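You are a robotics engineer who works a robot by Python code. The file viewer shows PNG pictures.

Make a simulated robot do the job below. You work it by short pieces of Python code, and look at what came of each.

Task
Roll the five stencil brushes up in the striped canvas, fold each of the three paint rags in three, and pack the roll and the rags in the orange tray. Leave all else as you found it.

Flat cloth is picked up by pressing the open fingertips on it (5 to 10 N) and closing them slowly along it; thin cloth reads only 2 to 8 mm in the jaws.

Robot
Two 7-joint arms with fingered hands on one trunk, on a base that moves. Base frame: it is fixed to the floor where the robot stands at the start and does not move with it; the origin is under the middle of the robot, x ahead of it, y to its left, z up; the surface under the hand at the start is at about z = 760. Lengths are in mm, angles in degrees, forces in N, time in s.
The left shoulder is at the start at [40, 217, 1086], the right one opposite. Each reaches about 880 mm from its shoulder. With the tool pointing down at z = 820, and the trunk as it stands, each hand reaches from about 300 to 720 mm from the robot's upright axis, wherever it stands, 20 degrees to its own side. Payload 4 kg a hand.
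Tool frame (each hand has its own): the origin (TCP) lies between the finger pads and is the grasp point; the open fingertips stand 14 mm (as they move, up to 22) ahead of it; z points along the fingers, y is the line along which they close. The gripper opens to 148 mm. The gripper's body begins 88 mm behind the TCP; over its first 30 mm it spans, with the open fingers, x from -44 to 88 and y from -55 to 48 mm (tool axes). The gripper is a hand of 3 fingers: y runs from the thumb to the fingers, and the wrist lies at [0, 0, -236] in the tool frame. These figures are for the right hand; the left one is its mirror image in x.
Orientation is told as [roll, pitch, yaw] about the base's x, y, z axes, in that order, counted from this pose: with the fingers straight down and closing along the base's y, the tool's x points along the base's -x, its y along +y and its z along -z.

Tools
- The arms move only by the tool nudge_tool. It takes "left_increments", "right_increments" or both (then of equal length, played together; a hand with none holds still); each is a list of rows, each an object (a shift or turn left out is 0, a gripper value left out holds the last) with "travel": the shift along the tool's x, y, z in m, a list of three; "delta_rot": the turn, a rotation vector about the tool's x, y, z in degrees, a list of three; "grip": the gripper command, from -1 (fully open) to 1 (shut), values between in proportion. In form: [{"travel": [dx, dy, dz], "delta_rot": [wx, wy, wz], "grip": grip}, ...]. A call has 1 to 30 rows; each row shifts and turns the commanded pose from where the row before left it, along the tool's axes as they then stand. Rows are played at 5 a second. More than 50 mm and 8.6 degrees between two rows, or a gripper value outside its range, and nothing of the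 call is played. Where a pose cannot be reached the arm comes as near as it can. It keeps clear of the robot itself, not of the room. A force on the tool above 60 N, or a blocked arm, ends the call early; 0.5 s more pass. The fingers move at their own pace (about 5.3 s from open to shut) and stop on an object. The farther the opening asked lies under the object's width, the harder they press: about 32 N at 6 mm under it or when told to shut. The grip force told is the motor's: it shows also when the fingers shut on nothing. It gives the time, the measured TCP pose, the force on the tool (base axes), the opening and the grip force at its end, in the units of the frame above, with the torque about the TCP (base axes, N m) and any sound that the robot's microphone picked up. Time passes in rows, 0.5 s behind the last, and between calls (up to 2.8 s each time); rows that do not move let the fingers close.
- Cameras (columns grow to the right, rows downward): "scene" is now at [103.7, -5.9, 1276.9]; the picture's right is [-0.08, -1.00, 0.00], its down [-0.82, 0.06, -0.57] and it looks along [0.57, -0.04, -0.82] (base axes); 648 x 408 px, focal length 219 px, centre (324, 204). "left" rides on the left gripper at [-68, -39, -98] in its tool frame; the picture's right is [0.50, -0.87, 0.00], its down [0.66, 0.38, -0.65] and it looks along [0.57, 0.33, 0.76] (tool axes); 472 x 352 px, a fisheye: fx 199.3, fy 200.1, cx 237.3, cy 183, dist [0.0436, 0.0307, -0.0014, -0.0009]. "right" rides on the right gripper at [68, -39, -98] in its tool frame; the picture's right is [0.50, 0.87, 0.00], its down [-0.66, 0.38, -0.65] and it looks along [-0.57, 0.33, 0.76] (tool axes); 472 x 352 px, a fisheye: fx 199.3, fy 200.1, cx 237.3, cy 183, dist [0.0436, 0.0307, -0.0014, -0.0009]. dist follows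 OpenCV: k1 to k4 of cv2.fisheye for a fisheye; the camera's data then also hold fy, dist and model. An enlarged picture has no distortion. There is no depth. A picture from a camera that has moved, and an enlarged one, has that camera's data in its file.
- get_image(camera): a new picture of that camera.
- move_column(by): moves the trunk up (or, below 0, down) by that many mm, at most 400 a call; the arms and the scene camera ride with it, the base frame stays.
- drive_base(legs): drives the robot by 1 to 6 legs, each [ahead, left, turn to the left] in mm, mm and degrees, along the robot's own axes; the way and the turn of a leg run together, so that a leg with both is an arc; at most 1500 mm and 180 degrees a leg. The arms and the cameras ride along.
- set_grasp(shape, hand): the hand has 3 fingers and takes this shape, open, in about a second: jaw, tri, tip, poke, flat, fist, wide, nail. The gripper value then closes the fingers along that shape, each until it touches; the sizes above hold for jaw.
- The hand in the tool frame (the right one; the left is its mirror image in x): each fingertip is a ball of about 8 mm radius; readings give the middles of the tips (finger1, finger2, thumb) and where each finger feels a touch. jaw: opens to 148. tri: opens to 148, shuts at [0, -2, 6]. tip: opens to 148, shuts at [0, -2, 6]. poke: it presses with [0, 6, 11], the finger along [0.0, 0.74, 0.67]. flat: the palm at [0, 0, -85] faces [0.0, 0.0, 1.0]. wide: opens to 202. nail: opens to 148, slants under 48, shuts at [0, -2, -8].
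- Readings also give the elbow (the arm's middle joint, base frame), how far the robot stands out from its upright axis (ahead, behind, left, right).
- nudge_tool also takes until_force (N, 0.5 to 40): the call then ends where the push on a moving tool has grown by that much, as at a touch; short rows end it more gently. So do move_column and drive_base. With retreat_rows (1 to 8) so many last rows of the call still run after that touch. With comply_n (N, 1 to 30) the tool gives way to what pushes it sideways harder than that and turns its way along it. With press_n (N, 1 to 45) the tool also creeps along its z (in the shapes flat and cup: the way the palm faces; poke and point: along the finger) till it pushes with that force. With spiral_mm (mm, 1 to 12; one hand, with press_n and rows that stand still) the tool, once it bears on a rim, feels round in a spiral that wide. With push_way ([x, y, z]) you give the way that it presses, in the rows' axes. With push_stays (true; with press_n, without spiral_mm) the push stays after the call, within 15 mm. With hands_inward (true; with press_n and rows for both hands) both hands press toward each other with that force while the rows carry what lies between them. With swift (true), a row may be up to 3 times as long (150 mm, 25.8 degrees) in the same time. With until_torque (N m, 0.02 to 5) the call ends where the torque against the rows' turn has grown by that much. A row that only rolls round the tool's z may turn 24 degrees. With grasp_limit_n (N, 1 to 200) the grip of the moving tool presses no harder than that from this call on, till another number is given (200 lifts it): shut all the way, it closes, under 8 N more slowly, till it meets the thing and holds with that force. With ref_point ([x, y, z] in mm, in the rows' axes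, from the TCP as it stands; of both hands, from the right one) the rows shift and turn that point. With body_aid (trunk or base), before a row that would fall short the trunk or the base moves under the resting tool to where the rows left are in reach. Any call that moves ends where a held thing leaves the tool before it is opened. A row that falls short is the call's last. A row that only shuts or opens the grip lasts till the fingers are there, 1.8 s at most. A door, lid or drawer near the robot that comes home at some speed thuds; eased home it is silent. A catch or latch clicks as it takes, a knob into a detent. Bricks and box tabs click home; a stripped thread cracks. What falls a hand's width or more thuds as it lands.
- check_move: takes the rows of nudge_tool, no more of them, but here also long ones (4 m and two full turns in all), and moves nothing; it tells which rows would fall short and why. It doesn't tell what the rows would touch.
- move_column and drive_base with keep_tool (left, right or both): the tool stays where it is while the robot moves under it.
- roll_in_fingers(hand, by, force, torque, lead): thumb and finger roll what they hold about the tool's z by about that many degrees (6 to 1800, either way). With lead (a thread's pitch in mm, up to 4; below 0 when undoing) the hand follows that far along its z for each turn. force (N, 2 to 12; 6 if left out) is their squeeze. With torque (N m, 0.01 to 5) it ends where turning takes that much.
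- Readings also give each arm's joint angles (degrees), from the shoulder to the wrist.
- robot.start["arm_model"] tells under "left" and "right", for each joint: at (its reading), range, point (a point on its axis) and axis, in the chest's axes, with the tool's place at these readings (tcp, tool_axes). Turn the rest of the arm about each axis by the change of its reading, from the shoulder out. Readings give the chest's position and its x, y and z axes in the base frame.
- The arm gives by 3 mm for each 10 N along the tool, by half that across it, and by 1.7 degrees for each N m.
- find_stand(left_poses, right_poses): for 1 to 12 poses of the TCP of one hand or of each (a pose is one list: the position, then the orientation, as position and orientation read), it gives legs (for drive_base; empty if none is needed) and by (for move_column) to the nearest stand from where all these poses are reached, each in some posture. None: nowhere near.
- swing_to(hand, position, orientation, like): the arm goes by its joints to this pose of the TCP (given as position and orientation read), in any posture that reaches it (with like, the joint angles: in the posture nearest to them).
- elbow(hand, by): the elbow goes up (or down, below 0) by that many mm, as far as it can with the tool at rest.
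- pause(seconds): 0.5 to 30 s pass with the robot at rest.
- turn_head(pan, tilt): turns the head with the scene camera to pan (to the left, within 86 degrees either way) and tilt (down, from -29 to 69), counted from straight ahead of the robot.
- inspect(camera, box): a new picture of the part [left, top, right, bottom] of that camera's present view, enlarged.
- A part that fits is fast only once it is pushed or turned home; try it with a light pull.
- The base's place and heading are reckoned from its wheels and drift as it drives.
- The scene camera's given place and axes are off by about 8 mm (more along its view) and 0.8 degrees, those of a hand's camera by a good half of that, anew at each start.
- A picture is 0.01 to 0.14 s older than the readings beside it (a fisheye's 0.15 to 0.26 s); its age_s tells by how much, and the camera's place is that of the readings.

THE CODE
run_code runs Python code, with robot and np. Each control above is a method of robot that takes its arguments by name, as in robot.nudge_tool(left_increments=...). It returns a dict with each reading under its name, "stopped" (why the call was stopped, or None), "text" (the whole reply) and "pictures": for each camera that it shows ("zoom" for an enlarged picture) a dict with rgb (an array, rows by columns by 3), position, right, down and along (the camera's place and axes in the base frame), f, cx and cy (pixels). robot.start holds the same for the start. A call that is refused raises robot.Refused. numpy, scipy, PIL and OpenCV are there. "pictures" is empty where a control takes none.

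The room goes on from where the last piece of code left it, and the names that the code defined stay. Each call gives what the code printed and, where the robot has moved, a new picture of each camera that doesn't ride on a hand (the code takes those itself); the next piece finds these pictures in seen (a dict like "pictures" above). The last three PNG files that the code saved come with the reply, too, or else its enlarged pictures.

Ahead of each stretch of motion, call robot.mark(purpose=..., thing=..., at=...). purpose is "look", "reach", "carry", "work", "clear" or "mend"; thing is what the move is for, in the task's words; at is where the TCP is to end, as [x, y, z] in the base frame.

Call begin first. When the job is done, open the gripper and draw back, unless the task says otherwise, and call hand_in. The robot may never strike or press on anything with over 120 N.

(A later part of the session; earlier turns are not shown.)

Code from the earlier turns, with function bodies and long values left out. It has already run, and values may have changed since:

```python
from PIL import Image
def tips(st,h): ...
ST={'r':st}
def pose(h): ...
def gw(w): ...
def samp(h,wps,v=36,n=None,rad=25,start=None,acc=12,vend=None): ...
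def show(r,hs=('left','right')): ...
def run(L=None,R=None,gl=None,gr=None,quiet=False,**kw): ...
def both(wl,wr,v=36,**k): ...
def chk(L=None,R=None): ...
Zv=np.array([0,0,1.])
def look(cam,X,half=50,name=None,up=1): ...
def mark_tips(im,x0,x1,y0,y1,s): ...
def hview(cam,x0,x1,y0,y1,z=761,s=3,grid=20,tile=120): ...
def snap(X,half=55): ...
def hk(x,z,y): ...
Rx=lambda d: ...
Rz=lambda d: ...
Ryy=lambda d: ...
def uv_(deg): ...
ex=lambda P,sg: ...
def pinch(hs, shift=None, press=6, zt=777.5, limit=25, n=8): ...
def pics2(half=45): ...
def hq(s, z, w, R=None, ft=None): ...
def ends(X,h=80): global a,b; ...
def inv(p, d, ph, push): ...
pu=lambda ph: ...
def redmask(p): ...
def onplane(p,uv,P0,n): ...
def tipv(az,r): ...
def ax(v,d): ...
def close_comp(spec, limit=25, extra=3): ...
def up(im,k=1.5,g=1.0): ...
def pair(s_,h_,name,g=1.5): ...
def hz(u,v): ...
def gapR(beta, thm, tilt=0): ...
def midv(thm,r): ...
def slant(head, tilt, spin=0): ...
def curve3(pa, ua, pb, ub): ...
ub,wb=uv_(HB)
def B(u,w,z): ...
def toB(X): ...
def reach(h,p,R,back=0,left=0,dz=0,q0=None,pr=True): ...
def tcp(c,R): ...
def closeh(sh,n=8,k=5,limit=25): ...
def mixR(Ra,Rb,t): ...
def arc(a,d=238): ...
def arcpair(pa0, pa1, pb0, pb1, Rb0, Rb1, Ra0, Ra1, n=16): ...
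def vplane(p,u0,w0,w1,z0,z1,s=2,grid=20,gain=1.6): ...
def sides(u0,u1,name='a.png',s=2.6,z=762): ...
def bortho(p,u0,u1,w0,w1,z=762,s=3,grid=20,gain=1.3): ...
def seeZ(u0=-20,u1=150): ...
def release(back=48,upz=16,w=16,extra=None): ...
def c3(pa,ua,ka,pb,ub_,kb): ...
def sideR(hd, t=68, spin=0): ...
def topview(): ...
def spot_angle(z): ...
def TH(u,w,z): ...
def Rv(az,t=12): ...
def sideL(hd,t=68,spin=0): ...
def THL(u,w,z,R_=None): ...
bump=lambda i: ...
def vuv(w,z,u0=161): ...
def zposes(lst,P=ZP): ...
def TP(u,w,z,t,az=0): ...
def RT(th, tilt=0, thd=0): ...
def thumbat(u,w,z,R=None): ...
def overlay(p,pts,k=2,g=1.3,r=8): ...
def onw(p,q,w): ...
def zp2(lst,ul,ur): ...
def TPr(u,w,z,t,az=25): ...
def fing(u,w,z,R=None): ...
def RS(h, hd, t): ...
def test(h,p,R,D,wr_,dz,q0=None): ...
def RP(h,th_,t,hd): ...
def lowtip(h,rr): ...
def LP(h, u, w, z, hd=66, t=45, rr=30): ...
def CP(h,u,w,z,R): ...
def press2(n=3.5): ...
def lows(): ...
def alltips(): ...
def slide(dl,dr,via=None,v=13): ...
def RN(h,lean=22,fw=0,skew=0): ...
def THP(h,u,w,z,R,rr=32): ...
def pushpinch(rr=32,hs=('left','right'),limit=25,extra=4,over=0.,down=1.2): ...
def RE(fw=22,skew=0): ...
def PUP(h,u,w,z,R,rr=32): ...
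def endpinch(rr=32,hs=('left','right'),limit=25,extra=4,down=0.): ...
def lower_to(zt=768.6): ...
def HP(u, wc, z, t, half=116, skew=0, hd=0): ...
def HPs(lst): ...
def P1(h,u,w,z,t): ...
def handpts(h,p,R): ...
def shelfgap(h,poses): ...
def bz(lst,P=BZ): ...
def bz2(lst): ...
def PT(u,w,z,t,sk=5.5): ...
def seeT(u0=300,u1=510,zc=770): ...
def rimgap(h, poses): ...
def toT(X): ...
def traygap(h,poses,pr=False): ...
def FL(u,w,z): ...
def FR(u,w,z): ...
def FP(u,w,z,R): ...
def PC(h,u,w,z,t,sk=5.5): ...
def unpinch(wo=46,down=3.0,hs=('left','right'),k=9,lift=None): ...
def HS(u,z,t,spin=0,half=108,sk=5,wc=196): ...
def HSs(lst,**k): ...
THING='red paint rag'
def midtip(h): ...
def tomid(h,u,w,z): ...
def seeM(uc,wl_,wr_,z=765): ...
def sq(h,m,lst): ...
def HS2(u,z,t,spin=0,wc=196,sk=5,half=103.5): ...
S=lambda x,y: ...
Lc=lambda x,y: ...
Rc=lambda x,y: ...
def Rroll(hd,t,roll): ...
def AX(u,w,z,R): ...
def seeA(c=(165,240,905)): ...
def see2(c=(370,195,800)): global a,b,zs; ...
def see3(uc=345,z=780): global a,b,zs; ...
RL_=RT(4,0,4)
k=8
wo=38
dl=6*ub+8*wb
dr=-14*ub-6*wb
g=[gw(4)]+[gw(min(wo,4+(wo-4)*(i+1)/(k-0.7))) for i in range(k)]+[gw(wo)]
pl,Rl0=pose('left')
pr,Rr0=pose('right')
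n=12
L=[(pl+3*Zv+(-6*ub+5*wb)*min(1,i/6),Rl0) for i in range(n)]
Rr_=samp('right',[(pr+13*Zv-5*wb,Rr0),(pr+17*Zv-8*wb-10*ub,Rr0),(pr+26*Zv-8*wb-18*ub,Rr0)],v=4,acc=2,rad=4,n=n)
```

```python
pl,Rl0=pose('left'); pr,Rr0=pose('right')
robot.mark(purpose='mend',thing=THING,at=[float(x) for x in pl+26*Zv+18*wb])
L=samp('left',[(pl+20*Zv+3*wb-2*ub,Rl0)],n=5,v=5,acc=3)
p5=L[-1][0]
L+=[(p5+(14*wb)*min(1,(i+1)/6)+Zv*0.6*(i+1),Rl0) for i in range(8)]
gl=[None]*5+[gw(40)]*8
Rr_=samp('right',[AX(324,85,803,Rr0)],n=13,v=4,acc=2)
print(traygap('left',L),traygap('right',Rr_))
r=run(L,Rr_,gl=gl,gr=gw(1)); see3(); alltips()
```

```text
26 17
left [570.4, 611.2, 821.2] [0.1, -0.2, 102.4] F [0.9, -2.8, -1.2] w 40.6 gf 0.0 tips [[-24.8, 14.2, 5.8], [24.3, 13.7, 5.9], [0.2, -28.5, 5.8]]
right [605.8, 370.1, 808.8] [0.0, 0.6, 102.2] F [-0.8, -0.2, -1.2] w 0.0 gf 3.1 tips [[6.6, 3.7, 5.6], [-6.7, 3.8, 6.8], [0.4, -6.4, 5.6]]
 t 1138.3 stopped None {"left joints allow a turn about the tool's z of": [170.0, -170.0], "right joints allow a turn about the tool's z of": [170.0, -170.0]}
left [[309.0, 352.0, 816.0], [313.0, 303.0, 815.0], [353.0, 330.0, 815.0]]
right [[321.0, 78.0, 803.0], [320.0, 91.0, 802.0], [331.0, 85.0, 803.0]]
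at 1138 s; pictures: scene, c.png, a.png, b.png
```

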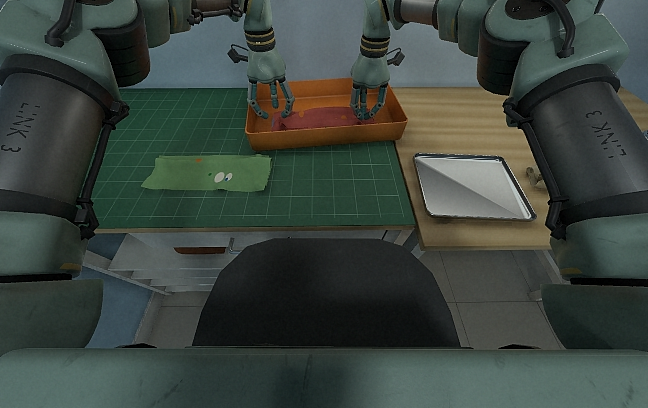

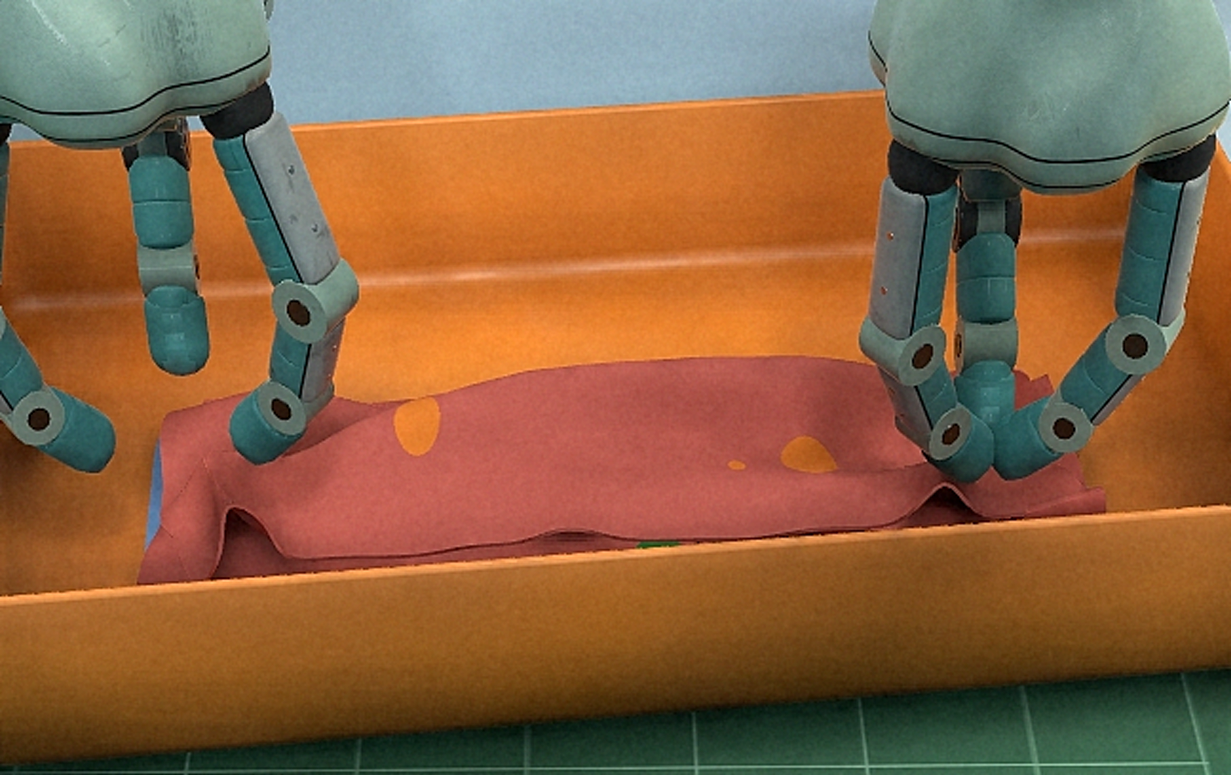

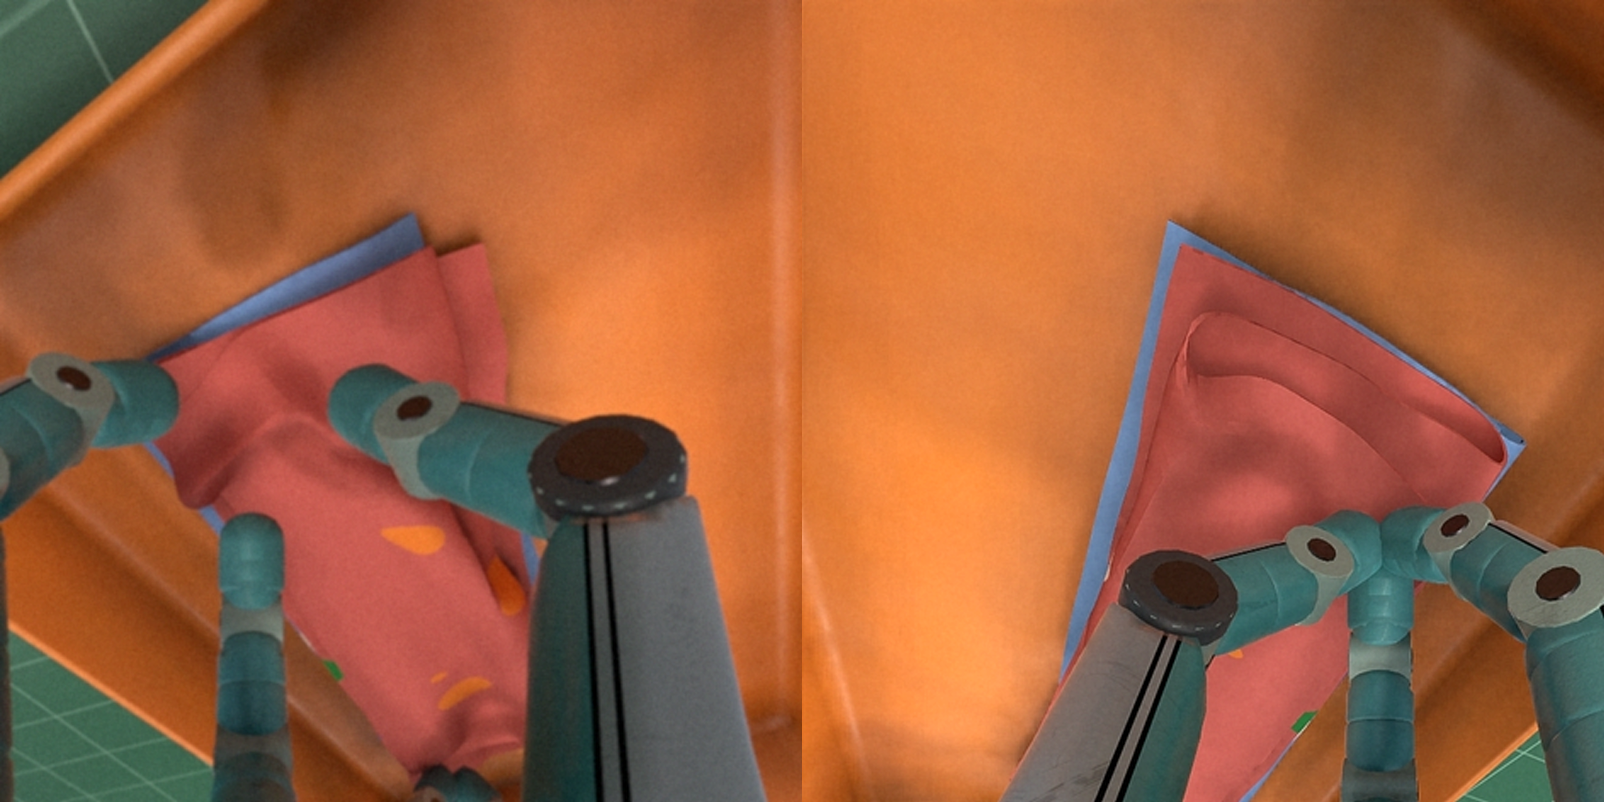

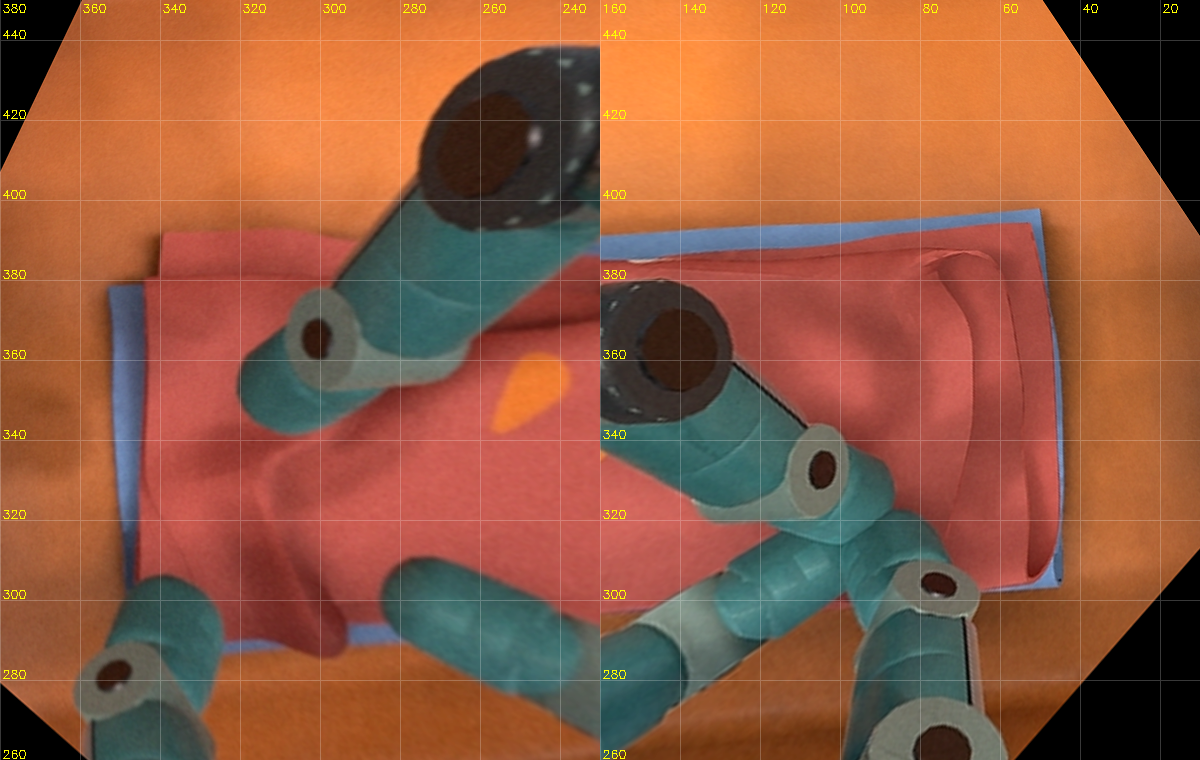

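```python
pl,Rl0=pose('left'); pr,Rr0=pose('right')
robot.mark(purpose='work',thing=THING,at=[float(x) for x in AX(322,346,783,Rl0)[0]])
L=samp('left',[AX(323,330,808,Rl0),AX(322,330,783,Rl0)],n=11,v=4,acc=2,rad=4)
Rr_=samp('right',[AX(323,85,783,Rr0)],n=11,v=4,acc=2)
r=run(L,Rr_,gl=gw(1))
r=robot.pause(seconds=0.5); ST['r']=r; show(r); alltips()
```

```text
left [567.9, 612.3, 789.1] [0.1, -0.2, 102.4] F [0.6, -1.8, 0.3] w 0.0 gf 25.0 tips [[-4.8, 2.2, 6.1], [4.8, 1.4, 6.5], [-0.1, -6.8, 5.3]]
right [604.2, 370.1, 789.2] [0.0, 0.6, 102.2] F [0.1, -1.2, -0.2] w 0.0 gf 25.0 tips [[5.8, 4.7, 5.2], [-5.7, 5.1, 5.5], [0.0, -4.3, 4.7]]
 t 1142.3 stopped None {"left joints allow a turn about the tool's z of": [180.0, -160.0], "right joints allow a turn about the tool's z of": [170.0, -170.0]}
left [567.9, 612.3, 789.0] [0.1, -0.2, 102.4] F [1.1, -2.3, 0.4] w 0.0 gf 25.3 tips [[-4.8, 2.2, 6.1], [4.8, 1.4, 6.5], [-0.1, -6.8, 5.3]]
right [604.2, 370.0, 789.2] [0.0, 0.6, 102.2] F [0.2, -1.5, -0.1] w 0.0 gf 25.1 tips [[5.8, 4.7, 5.2], [-5.7, 5.1, 5.5], [0.0, -4.3, 4.7]]
 t 1142.8 stopped None {'left_mean force': [0.96, -1.67, 0.28], 'right_mean force': [0.07, -1.34, -0.17]}
left [[320.0, 335.0, 783.0], [321.0, 325.0, 782.0], [329.0, 331.0, 784.0]]
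right [[319.0, 79.0, 784.0], [317.0, 90.0, 784.0], [327.0, 85.0, 785.0]]
at 1143 s; pictures: scene
```

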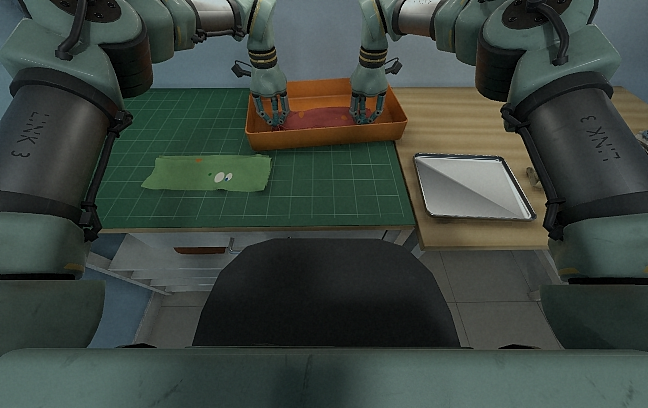

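```python
pl,Rl0=pose('left'); pr,Rr0=pose('right')
L=[(pl+(14*wb+1*ub)*f,Rl0) for f in (.12,.33,.58,.82,1,1)]; Rr_=[(pr+(-17*wb+1*ub)*f,Rr0) for f in (.12,.33,.58,.82,1,1)]
L+=[(L[-1][0]+Zv*z+wb*0.15*z*0,Rl0) for z in (3,10,20,32,42,48)]; Rr_+=[(Rr_[-1][0]+Zv*z,Rr0) for z in (3,10,20,32,42,48)]
print(traygap('left',L),traygap('right',Rr_),shelfgap('left',L),shelfgap('right',Rr_))
r=run(L,Rr_); see3(); alltips()
```

```text
3 21 29 28
left [566.8, 625.8, 837.0] [0.1, -0.2, 102.3] F [0.3, -1.2, -1.4] w 2.2 gf 2.8 tips [[-6.3, 2.9, 6.2], [7.4, 4.2, 4.7], [-0.2, -9.2, 4.7]]
right [607.9, 354.0, 837.8] [0.0, 0.6, 102.2] F [-0.3, -0.9, -0.8] w 0.4 gf 3.2 tips [[7.3, 5.2, 6.0], [-6.1, 4.6, 6.4], [0.6, -7.2, 4.9]]
 t 1145.8 stopped None {"left joints allow a turn about the tool's z of": [170.0, -170.0], "right joints allow a turn about the tool's z of": [180.0, -160.0]}
left [[320.0, 350.0, 831.0], [319.0, 336.0, 832.0], [332.0, 344.0, 832.0]]
right [[320.0, 61.0, 832.0], [319.0, 74.0, 831.0], [332.0, 68.0, 833.0]]
at 1146 s; pictures: scene, c.png, a.png, b.png
```

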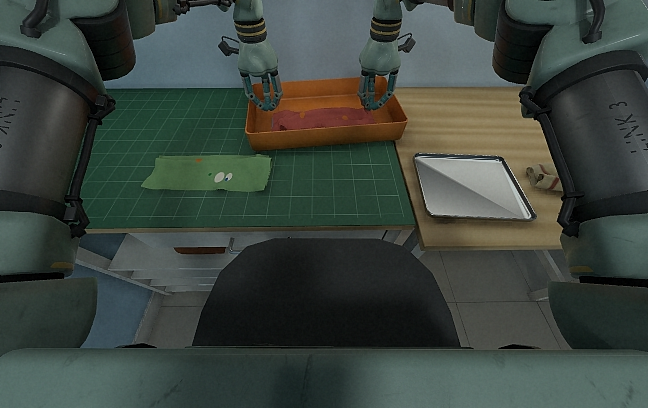

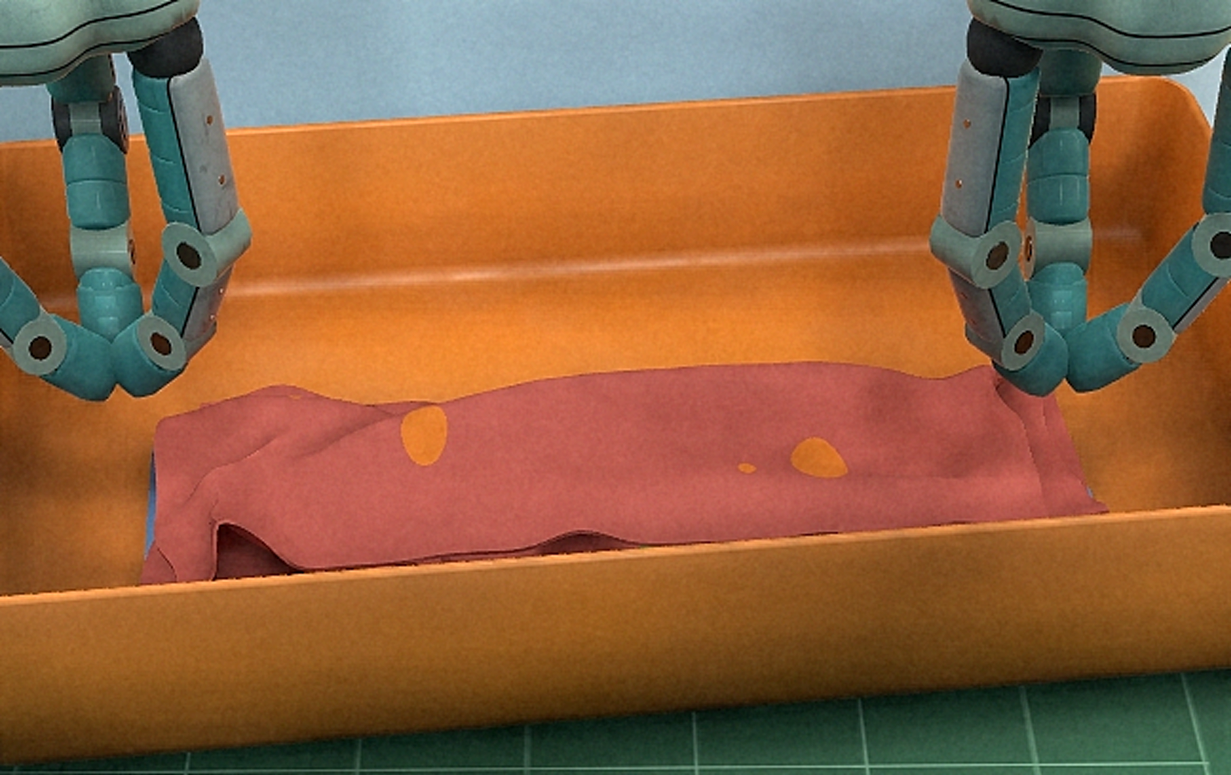

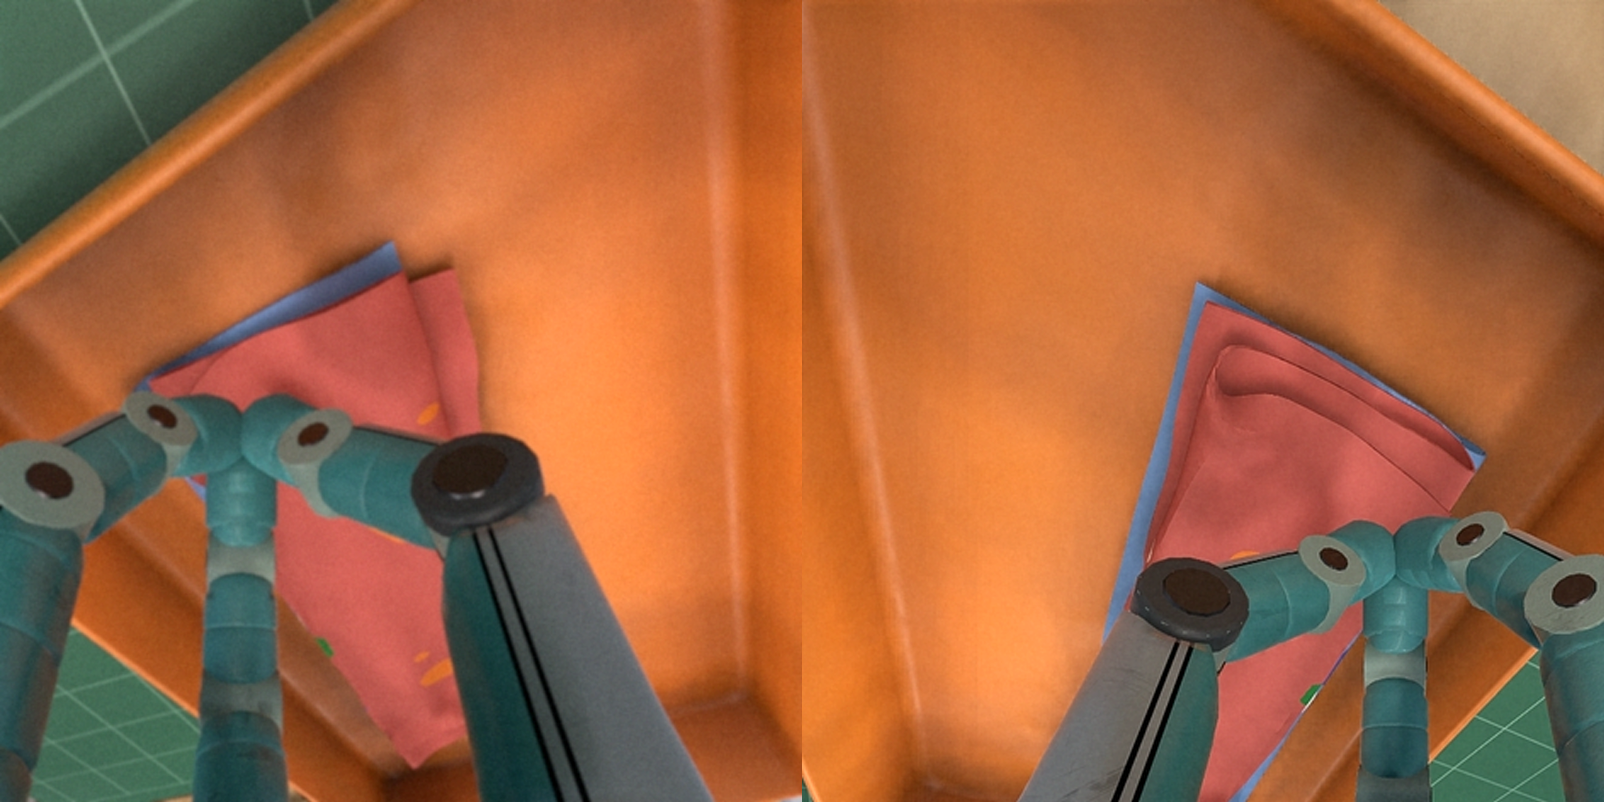

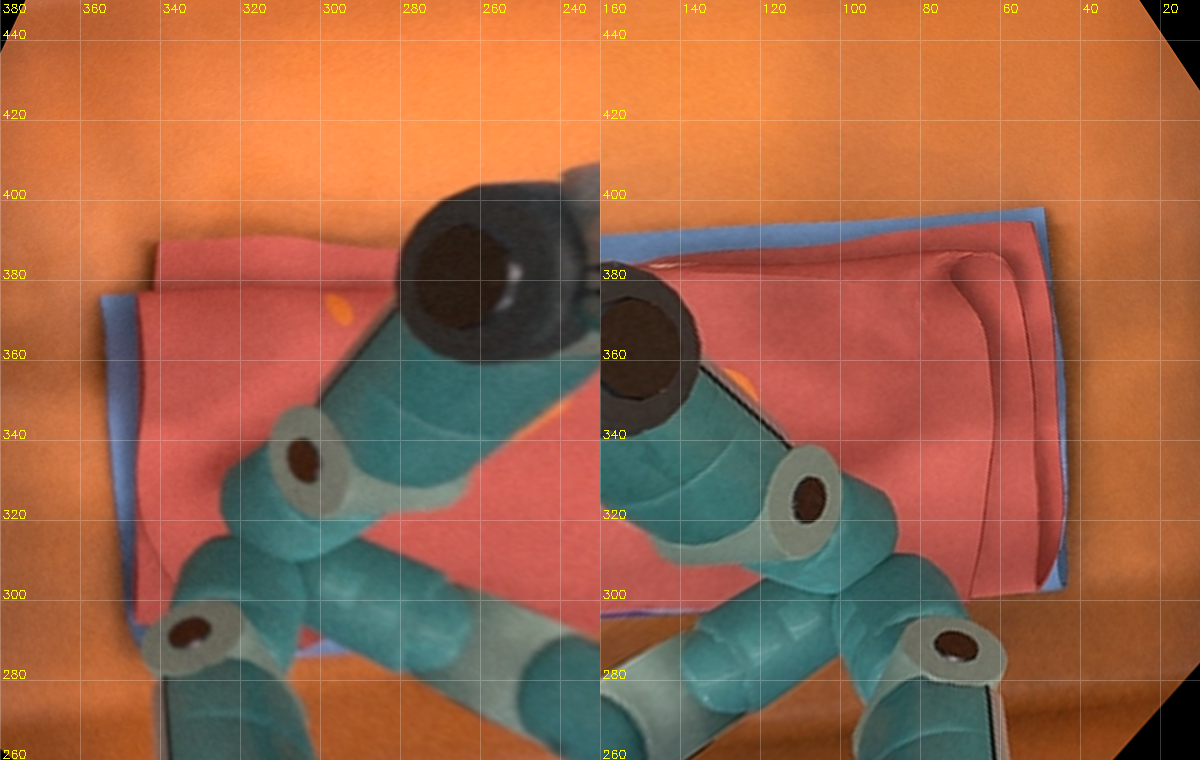

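```python
zs=look('scene',B(150,480,762),45)
Image.fromarray(up(zs['rgb'],1.9,1.5)).save('c.png')
Image.fromarray(bortho(zs,50,250,300,670,z=765,s=3.5,gain=1.4)).save('b.png')
for h,u,w in (('left',131,590),('left',70,585),('right',117,371),('right',55,380)):
    reach(h,*AX(u,w,772,RT(0,0,0)))
```

```text
left [131. 590. 778.] err 0.0 0.0 q [ 122.   62. -129.  104. -105.   92.    8.] elbow(chest) [206. 529.  87.]
left [ 70. 585. 778.] err 0.0 0.0 q [ 125.   71. -127.  117. -112.   98.   13.] elbow(chest) [161. 554.  67.]
right [117. 371. 778.] err 0.0 0.0 q [ 106.  -16. -107.   70.  -94.   90.   54.] elbow(chest) [366. -86.  90.]
right [ 55. 380. 778.] err 0.0 0.0 q [ 106.  -16. -103.   82.  -98.   90.   68.] elbow(chest) [365. -86.  92.]
at 1146 s; pictures: c.png, b.png
```

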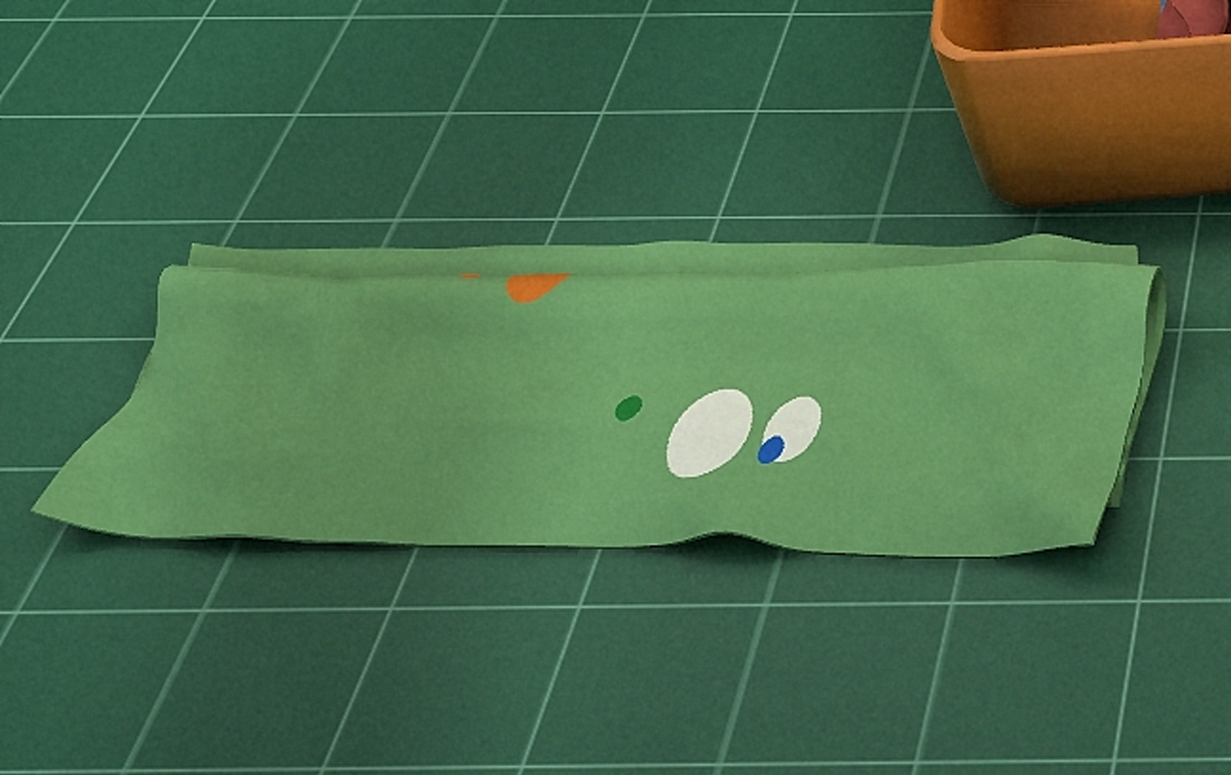

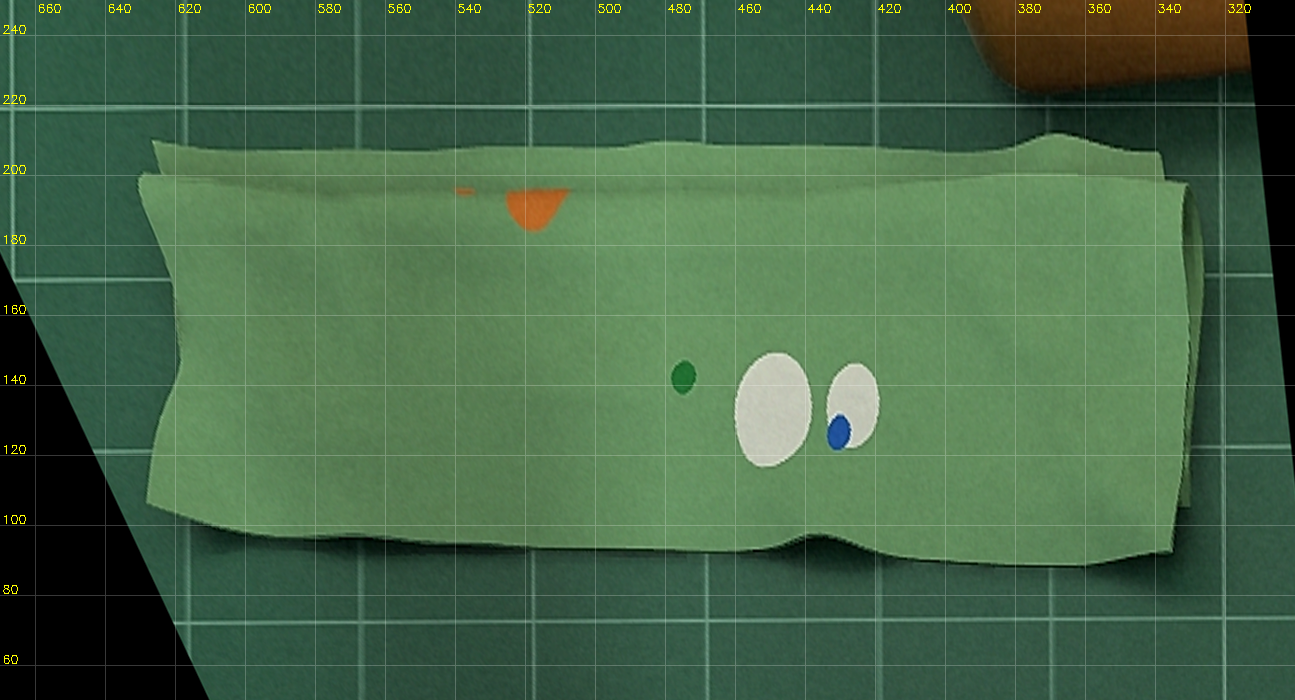

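```python
THING='green paint rag'
Rg0=RT(-1.5,-4,-1.5)   # thumb a little higher than the two near fingers? check below
for t_ in (-4,4):
    R_=RT(-1.5,t_,-1.5); print(t_,[(R_@np.array(x))[2].round(1) for x in ([26,15,6],[0,-30,6])])
Rg0=RT(-1.5,4,-1.5)
wl=[AX(305,343,858,RT(3,14,3)),AX(235,390,872,RT(1,12,1)),AX(140,560,850,Rg0),AX(124,585,812,Rg0)]
wr=[AX(305,72,858,RT(3,14,3)),AX(235,125,872,RT(1,12,1)),AX(135,335,850,Rg0),AX(117,369,812,Rg0)]
L,Rr_=both(wl,wr,v=32,acc=8,rad=30)
print(len(L),traygap('left',L),traygap('right',Rr_),shelfgap('left',L),shelfgap('right',Rr_)); t=chk(L,Rr_)
print(min(np.linalg.norm(p-q) for (p,_),(q,_) in zip(L,Rr_)))
```

```text
-4 [np.float64(-4.9), np.float64(-8.1)]
4 [np.float64(-7.0), np.float64(-3.9)]
18 -227 -125 1 0
every row is in reach
left fingertips at the last pose, as now bent (base frame): [[331.0, 841.0, 812.0], [333.0, 829.0, 813.0], [344.0, 837.0, 814.0]]
right fingertips at the last pose, as now bent (base frame): [[355.0, 613.0, 812.0], [353.0, 626.0, 812.0], [366.0, 622.0, 813.0]]
216.11339616044168
at 1146 s; pictures: scene
```

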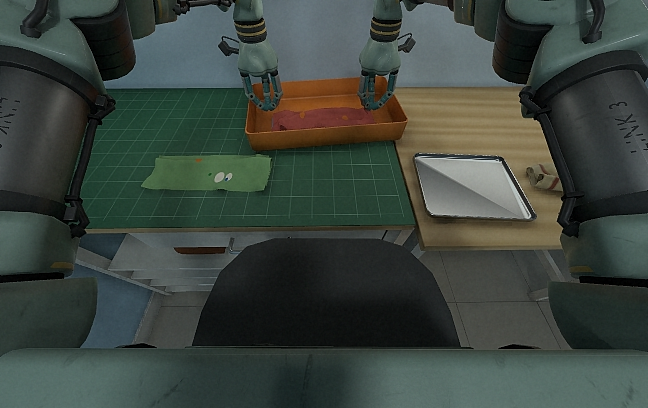

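```python
def rimgap(h,poses):
    g=1e9
    for p,R in poses:
        X=toT(handpts(h,p,R)); ins=np.minimum(114-abs(X[:,0]),203-abs(X[:,1]))
        dx=np.maximum(np.abs(ins+4)-4,0); d=np.hypot(dx,np.maximum(X[:,2]-831,0)); g=min(g,d.min())
    return round(g)
wl=[AX(312,341,846,RT(3,18,3)),AX(280,350,862,RT(2,22,2)),AX(215,410,868,RT(1,14,1)),AX(140,560,850,Rg0),AX(124,585,812,Rg0)]
wr=[AX(312,72,846,RT(3,18,3)),AX(280,85,862,RT(2,22,2)),AX(215,150,868,RT(1,14,1)),AX(135,335,850,Rg0),AX(117,369,812,Rg0)]
L,Rr_=both(wl,wr,v=30,acc=7,rad=25)
g=(rimgap('left',L),rimgap('right',Rr_),shelfgap('left',L),shelfgap('right',Rr_)); print(len(L),g); t=chk(L,Rr_)
if 'every row' in t and min(g)>=10:
    robot.mark(purpose='reach',thing=THING,at=[float(x) for x in L[-1][0]])
    n=len(L); gg=[None]*5+[gw(44)]*(n-5)
    r=run(L,Rr_,gl=gg,gr=gg)
    zs,a,b=seeM(130,585,369)
    Image.fromarray(np.hstack([bortho(a,60,230,520,670,z=766,s=4,gain=1.3),bortho(b,60,230,290,440,z=766,s=4,gain=1.3)])).save('b.png'); alltips()
```

```text
21 (28, 28, 11, 11)
every row is in reach
left fingertips at the last pose, as now bent (base frame): [[331.0, 841.0, 812.0], [333.0, 829.0, 813.0], [344.0, 837.0, 814.0]]
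right fingertips at the last pose, as now bent (base frame): [[355.0, 613.0, 812.0], [354.0, 626.0, 812.0], [366.0, 621.0, 813.0]]
left [334.6, 835.6, 818.1] [-3.8, 0.1, 96.8] F [0.5, -1.4, -1.3] w 45.4 gf 0.0 tips [[-25.8, 14.8, 5.2], [25.3, 15.2, 5.7], [0.4, -30.5, 6.2]]
right [358.7, 620.8, 818.1] [-4.1, 0.2, 96.7] F [0.2, -0.8, -0.5] w 43.6 gf 0.1 tips [[26.2, 16.3, 6.4], [-26.6, 15.4, 6.7], [0.1, -30.6, 6.2]]
 t 1151.1 stopped None {"left joints allow a turn about the tool's z of": [180.0, -170.0], "right joints allow a turn about the tool's z of": [110.0, -230.0]}
left [[110.0, 611.0, 812.0], [108.0, 560.0, 811.0], [155.0, 584.0, 814.0]]
right [[100.0, 343.0, 811.0], [102.0, 396.0, 810.0], [147.0, 368.0, 814.0]]
at 1151 s; pictures: scene, a.png, c.png, b.png
```

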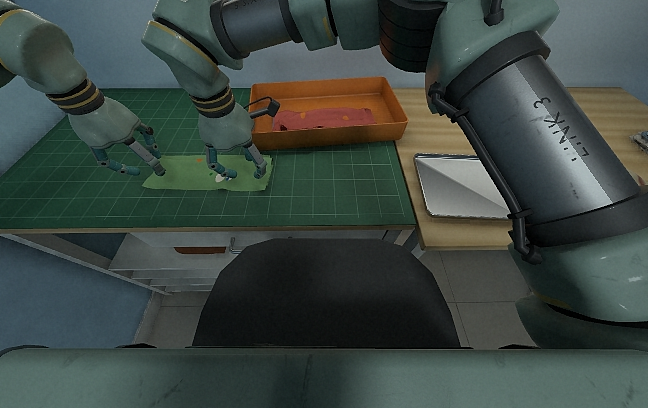

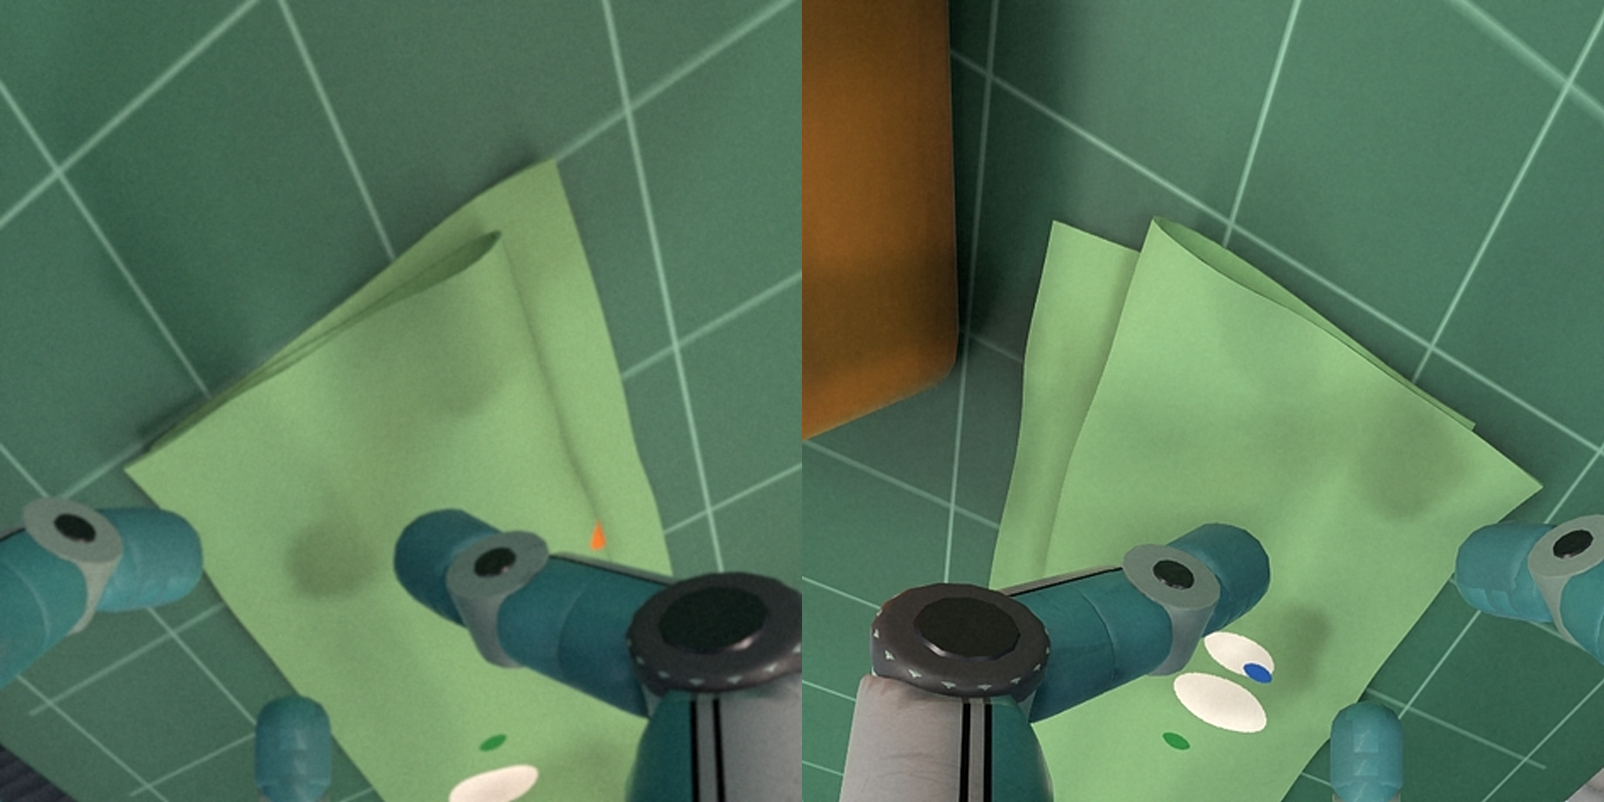

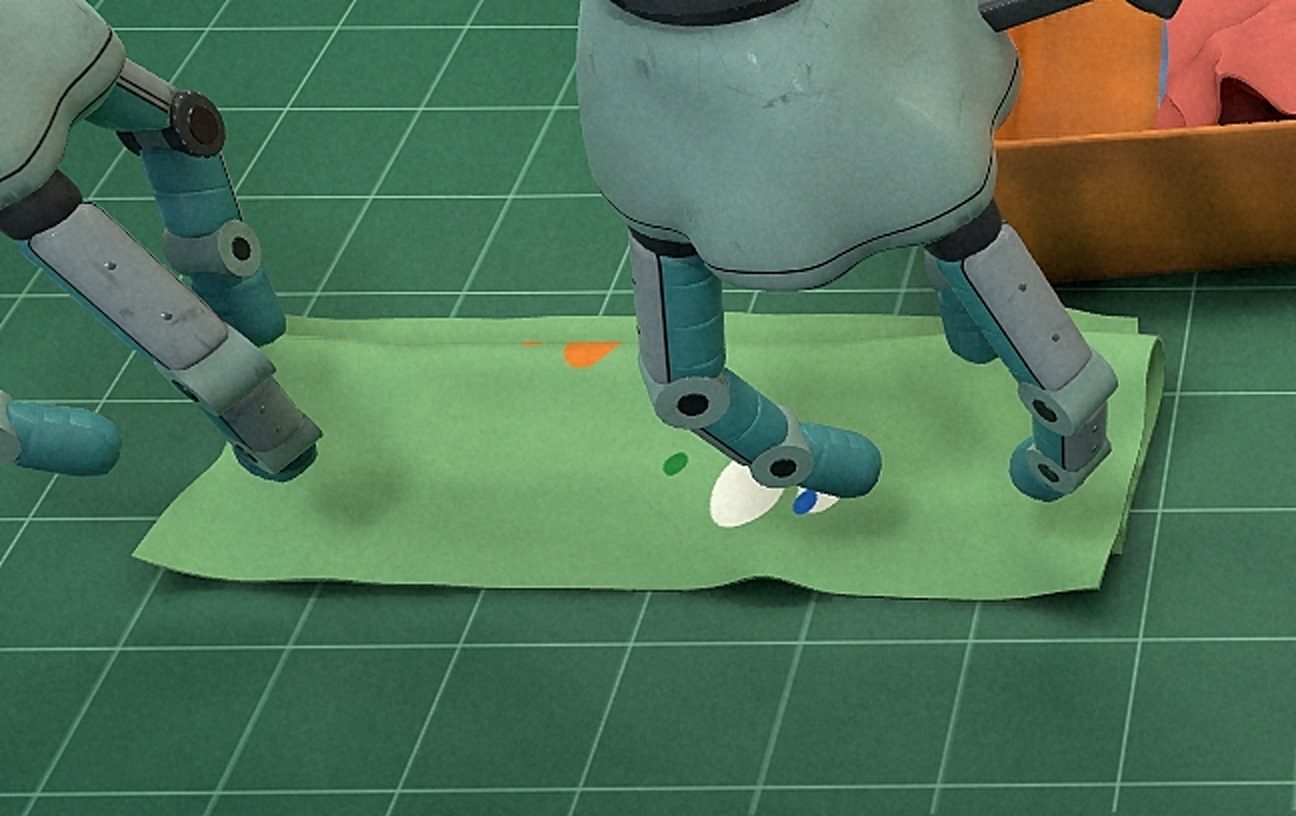

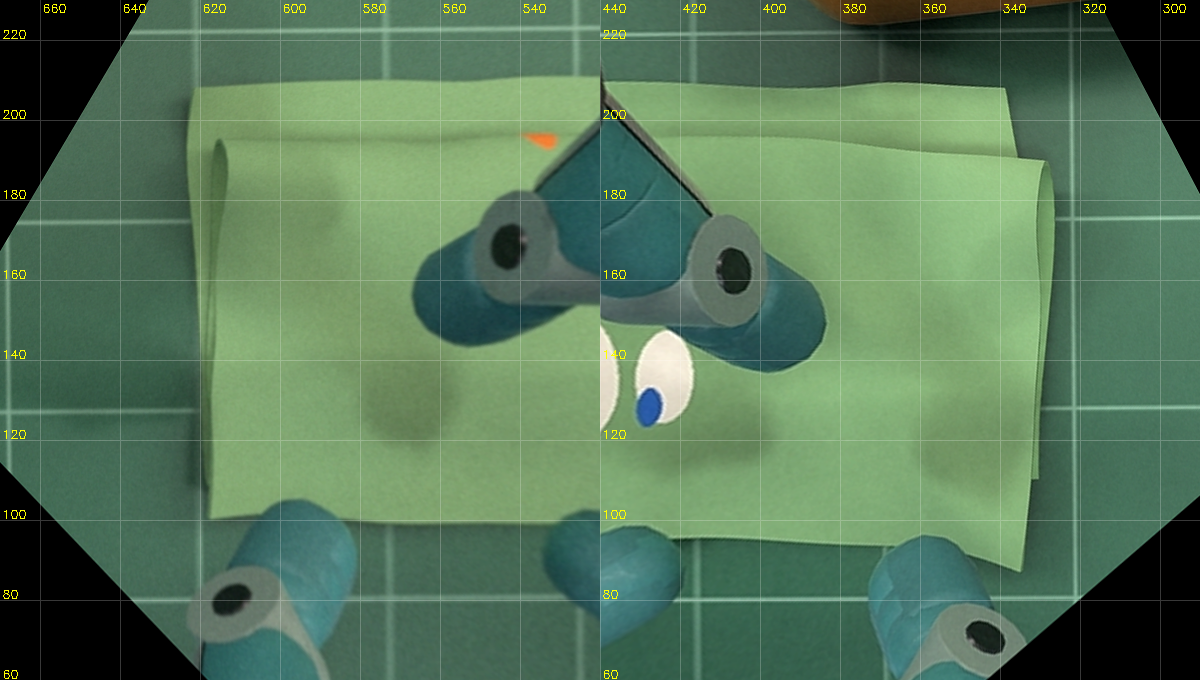

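```python
robot.mark(purpose='reach',thing=THING,at=[float(x) for x in AX(128,581,772.5,Rg0)[0]])
F0={h:np.array(ST['r'][h+'_contact_force']) for h in ('left','right')}
L,Rr_=both([AX(128,581,790,Rg0),AX(128,581,772.8,Rg0)],[AX(122,370,790,Rg0),AX(122,370,772.8,Rg0)],v=7,acc=2.5,rad=5,vend=1.6)
L+=[L[-1]]*2; Rr_+=[Rr_[-1]]*2
r=run(L,Rr_); print([np.round(tips(r,h)[:,2],1) for h in ('left','right')]); alltips()
```

```text
left [339.1, 832.8, 779.3] [-3.8, 0.1, 96.8] F [0.3, -1.0, 0.5] w 45.2 gf 0.0 tips [[-25.9, 14.6, 6.2], [25.3, 15.2, 5.7], [0.4, -30.5, 6.2]]
right [364.0, 622.5, 779.1] [-4.0, -0.3, 96.7] F [-0.3, -1.2, -0.1] w 43.6 gf 0.0 tips [[26.2, 16.3, 6.4], [-26.6, 15.4, 6.7], [0.1, -30.6, 6.2]]
 t 1153.4 stopped None {'left_mean force': [0.25, -0.99, 0.29], 'right_mean force': [-0.51, -1.13, 0.15], "left joints allow a turn about the tool's z of": [180.0, -160.0], "right joints allow a turn about the tool's z of": [110.0, -230.0]}
[array([772.1, 772.6, 775.1]), array([771.4, 771.5, 775. ])]
left [[114.0, 608.0, 772.0], [112.0, 556.0, 773.0], [159.0, 580.0, 775.0]]
right [[105.0, 344.0, 771.0], [108.0, 397.0, 771.0], [153.0, 369.0, 775.0]]
at 1153 s; pictures: scene
```

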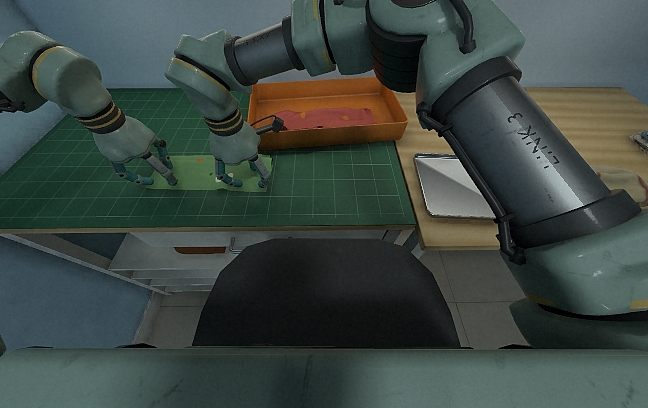

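```python
pl,Rl0=pose('left'); pr,Rr0=pose('right')
du=[2,6,12,19,27,35,43,50,55,57,57,57]
zl=[.4,1.0,1.9,2.8]+[3.0]*8; zr=[1.0,1.8]+[2.2]*10
L=[(pl-d*ub-z*Zv,Rl0) for d,z in zip(du,zl)]; Rr_=[(pr-d*ub*55/57-z*Zv,Rr0) for d,z in zip(du,zr)]
robot.mark(purpose='work',thing=THING,at=[float(x) for x in L[-1][0]])
r=run(L,Rr_); print([np.round(tips(r,h)[:,2],1) for h in ('left','right')]); alltips()
zs,a,b=seeM(70,585,369)
Image.fromarray(np.hstack([bortho(a,10,180,520,670,z=763,s=4,gain=1.3),bortho(b,10,180,290,440,z=763,s=4,gain=1.3)])).save('b.png')
```

```text
left [283.6, 824.2, 777.6] [-3.9, 0.1, 96.8] F [3.9, 0.0, 3.6] w 44.6 gf 0.1 tips [[-25.3, 15.7, 5.5], [25.3, 15.2, 5.7], [0.4, -30.5, 6.2]]
right [309.9, 614.3, 777.2] [-4.0, -0.2, 96.7] F [1.1, -0.4, 1.2] w 44.4 gf 0.0 tips [[26.3, 14.2, 6.5], [-26.0, 13.5, 4.5], [0.1, -30.6, 6.2]]
 t 1156.4 stopped None {'left_mean force': [3.91, -0.57, 3.6], 'right_mean force': [0.97, -0.37, 1.06], "left joints allow a turn about the tool's z of": [190.0, -160.0], "right joints allow a turn about the tool's z of": [100.0, -240.0]}
[array([771. , 770.9, 773.5]), array([769.6, 771.9, 773.1])]
left [[57.0, 607.0, 771.0], [56.0, 556.0, 771.0], [103.0, 580.0, 773.0]]
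right [[53.0, 344.0, 770.0], [55.0, 396.0, 772.0], [98.0, 368.0, 773.0]]
at 1156 s; pictures: scene, a.png, c.png, b.png
```

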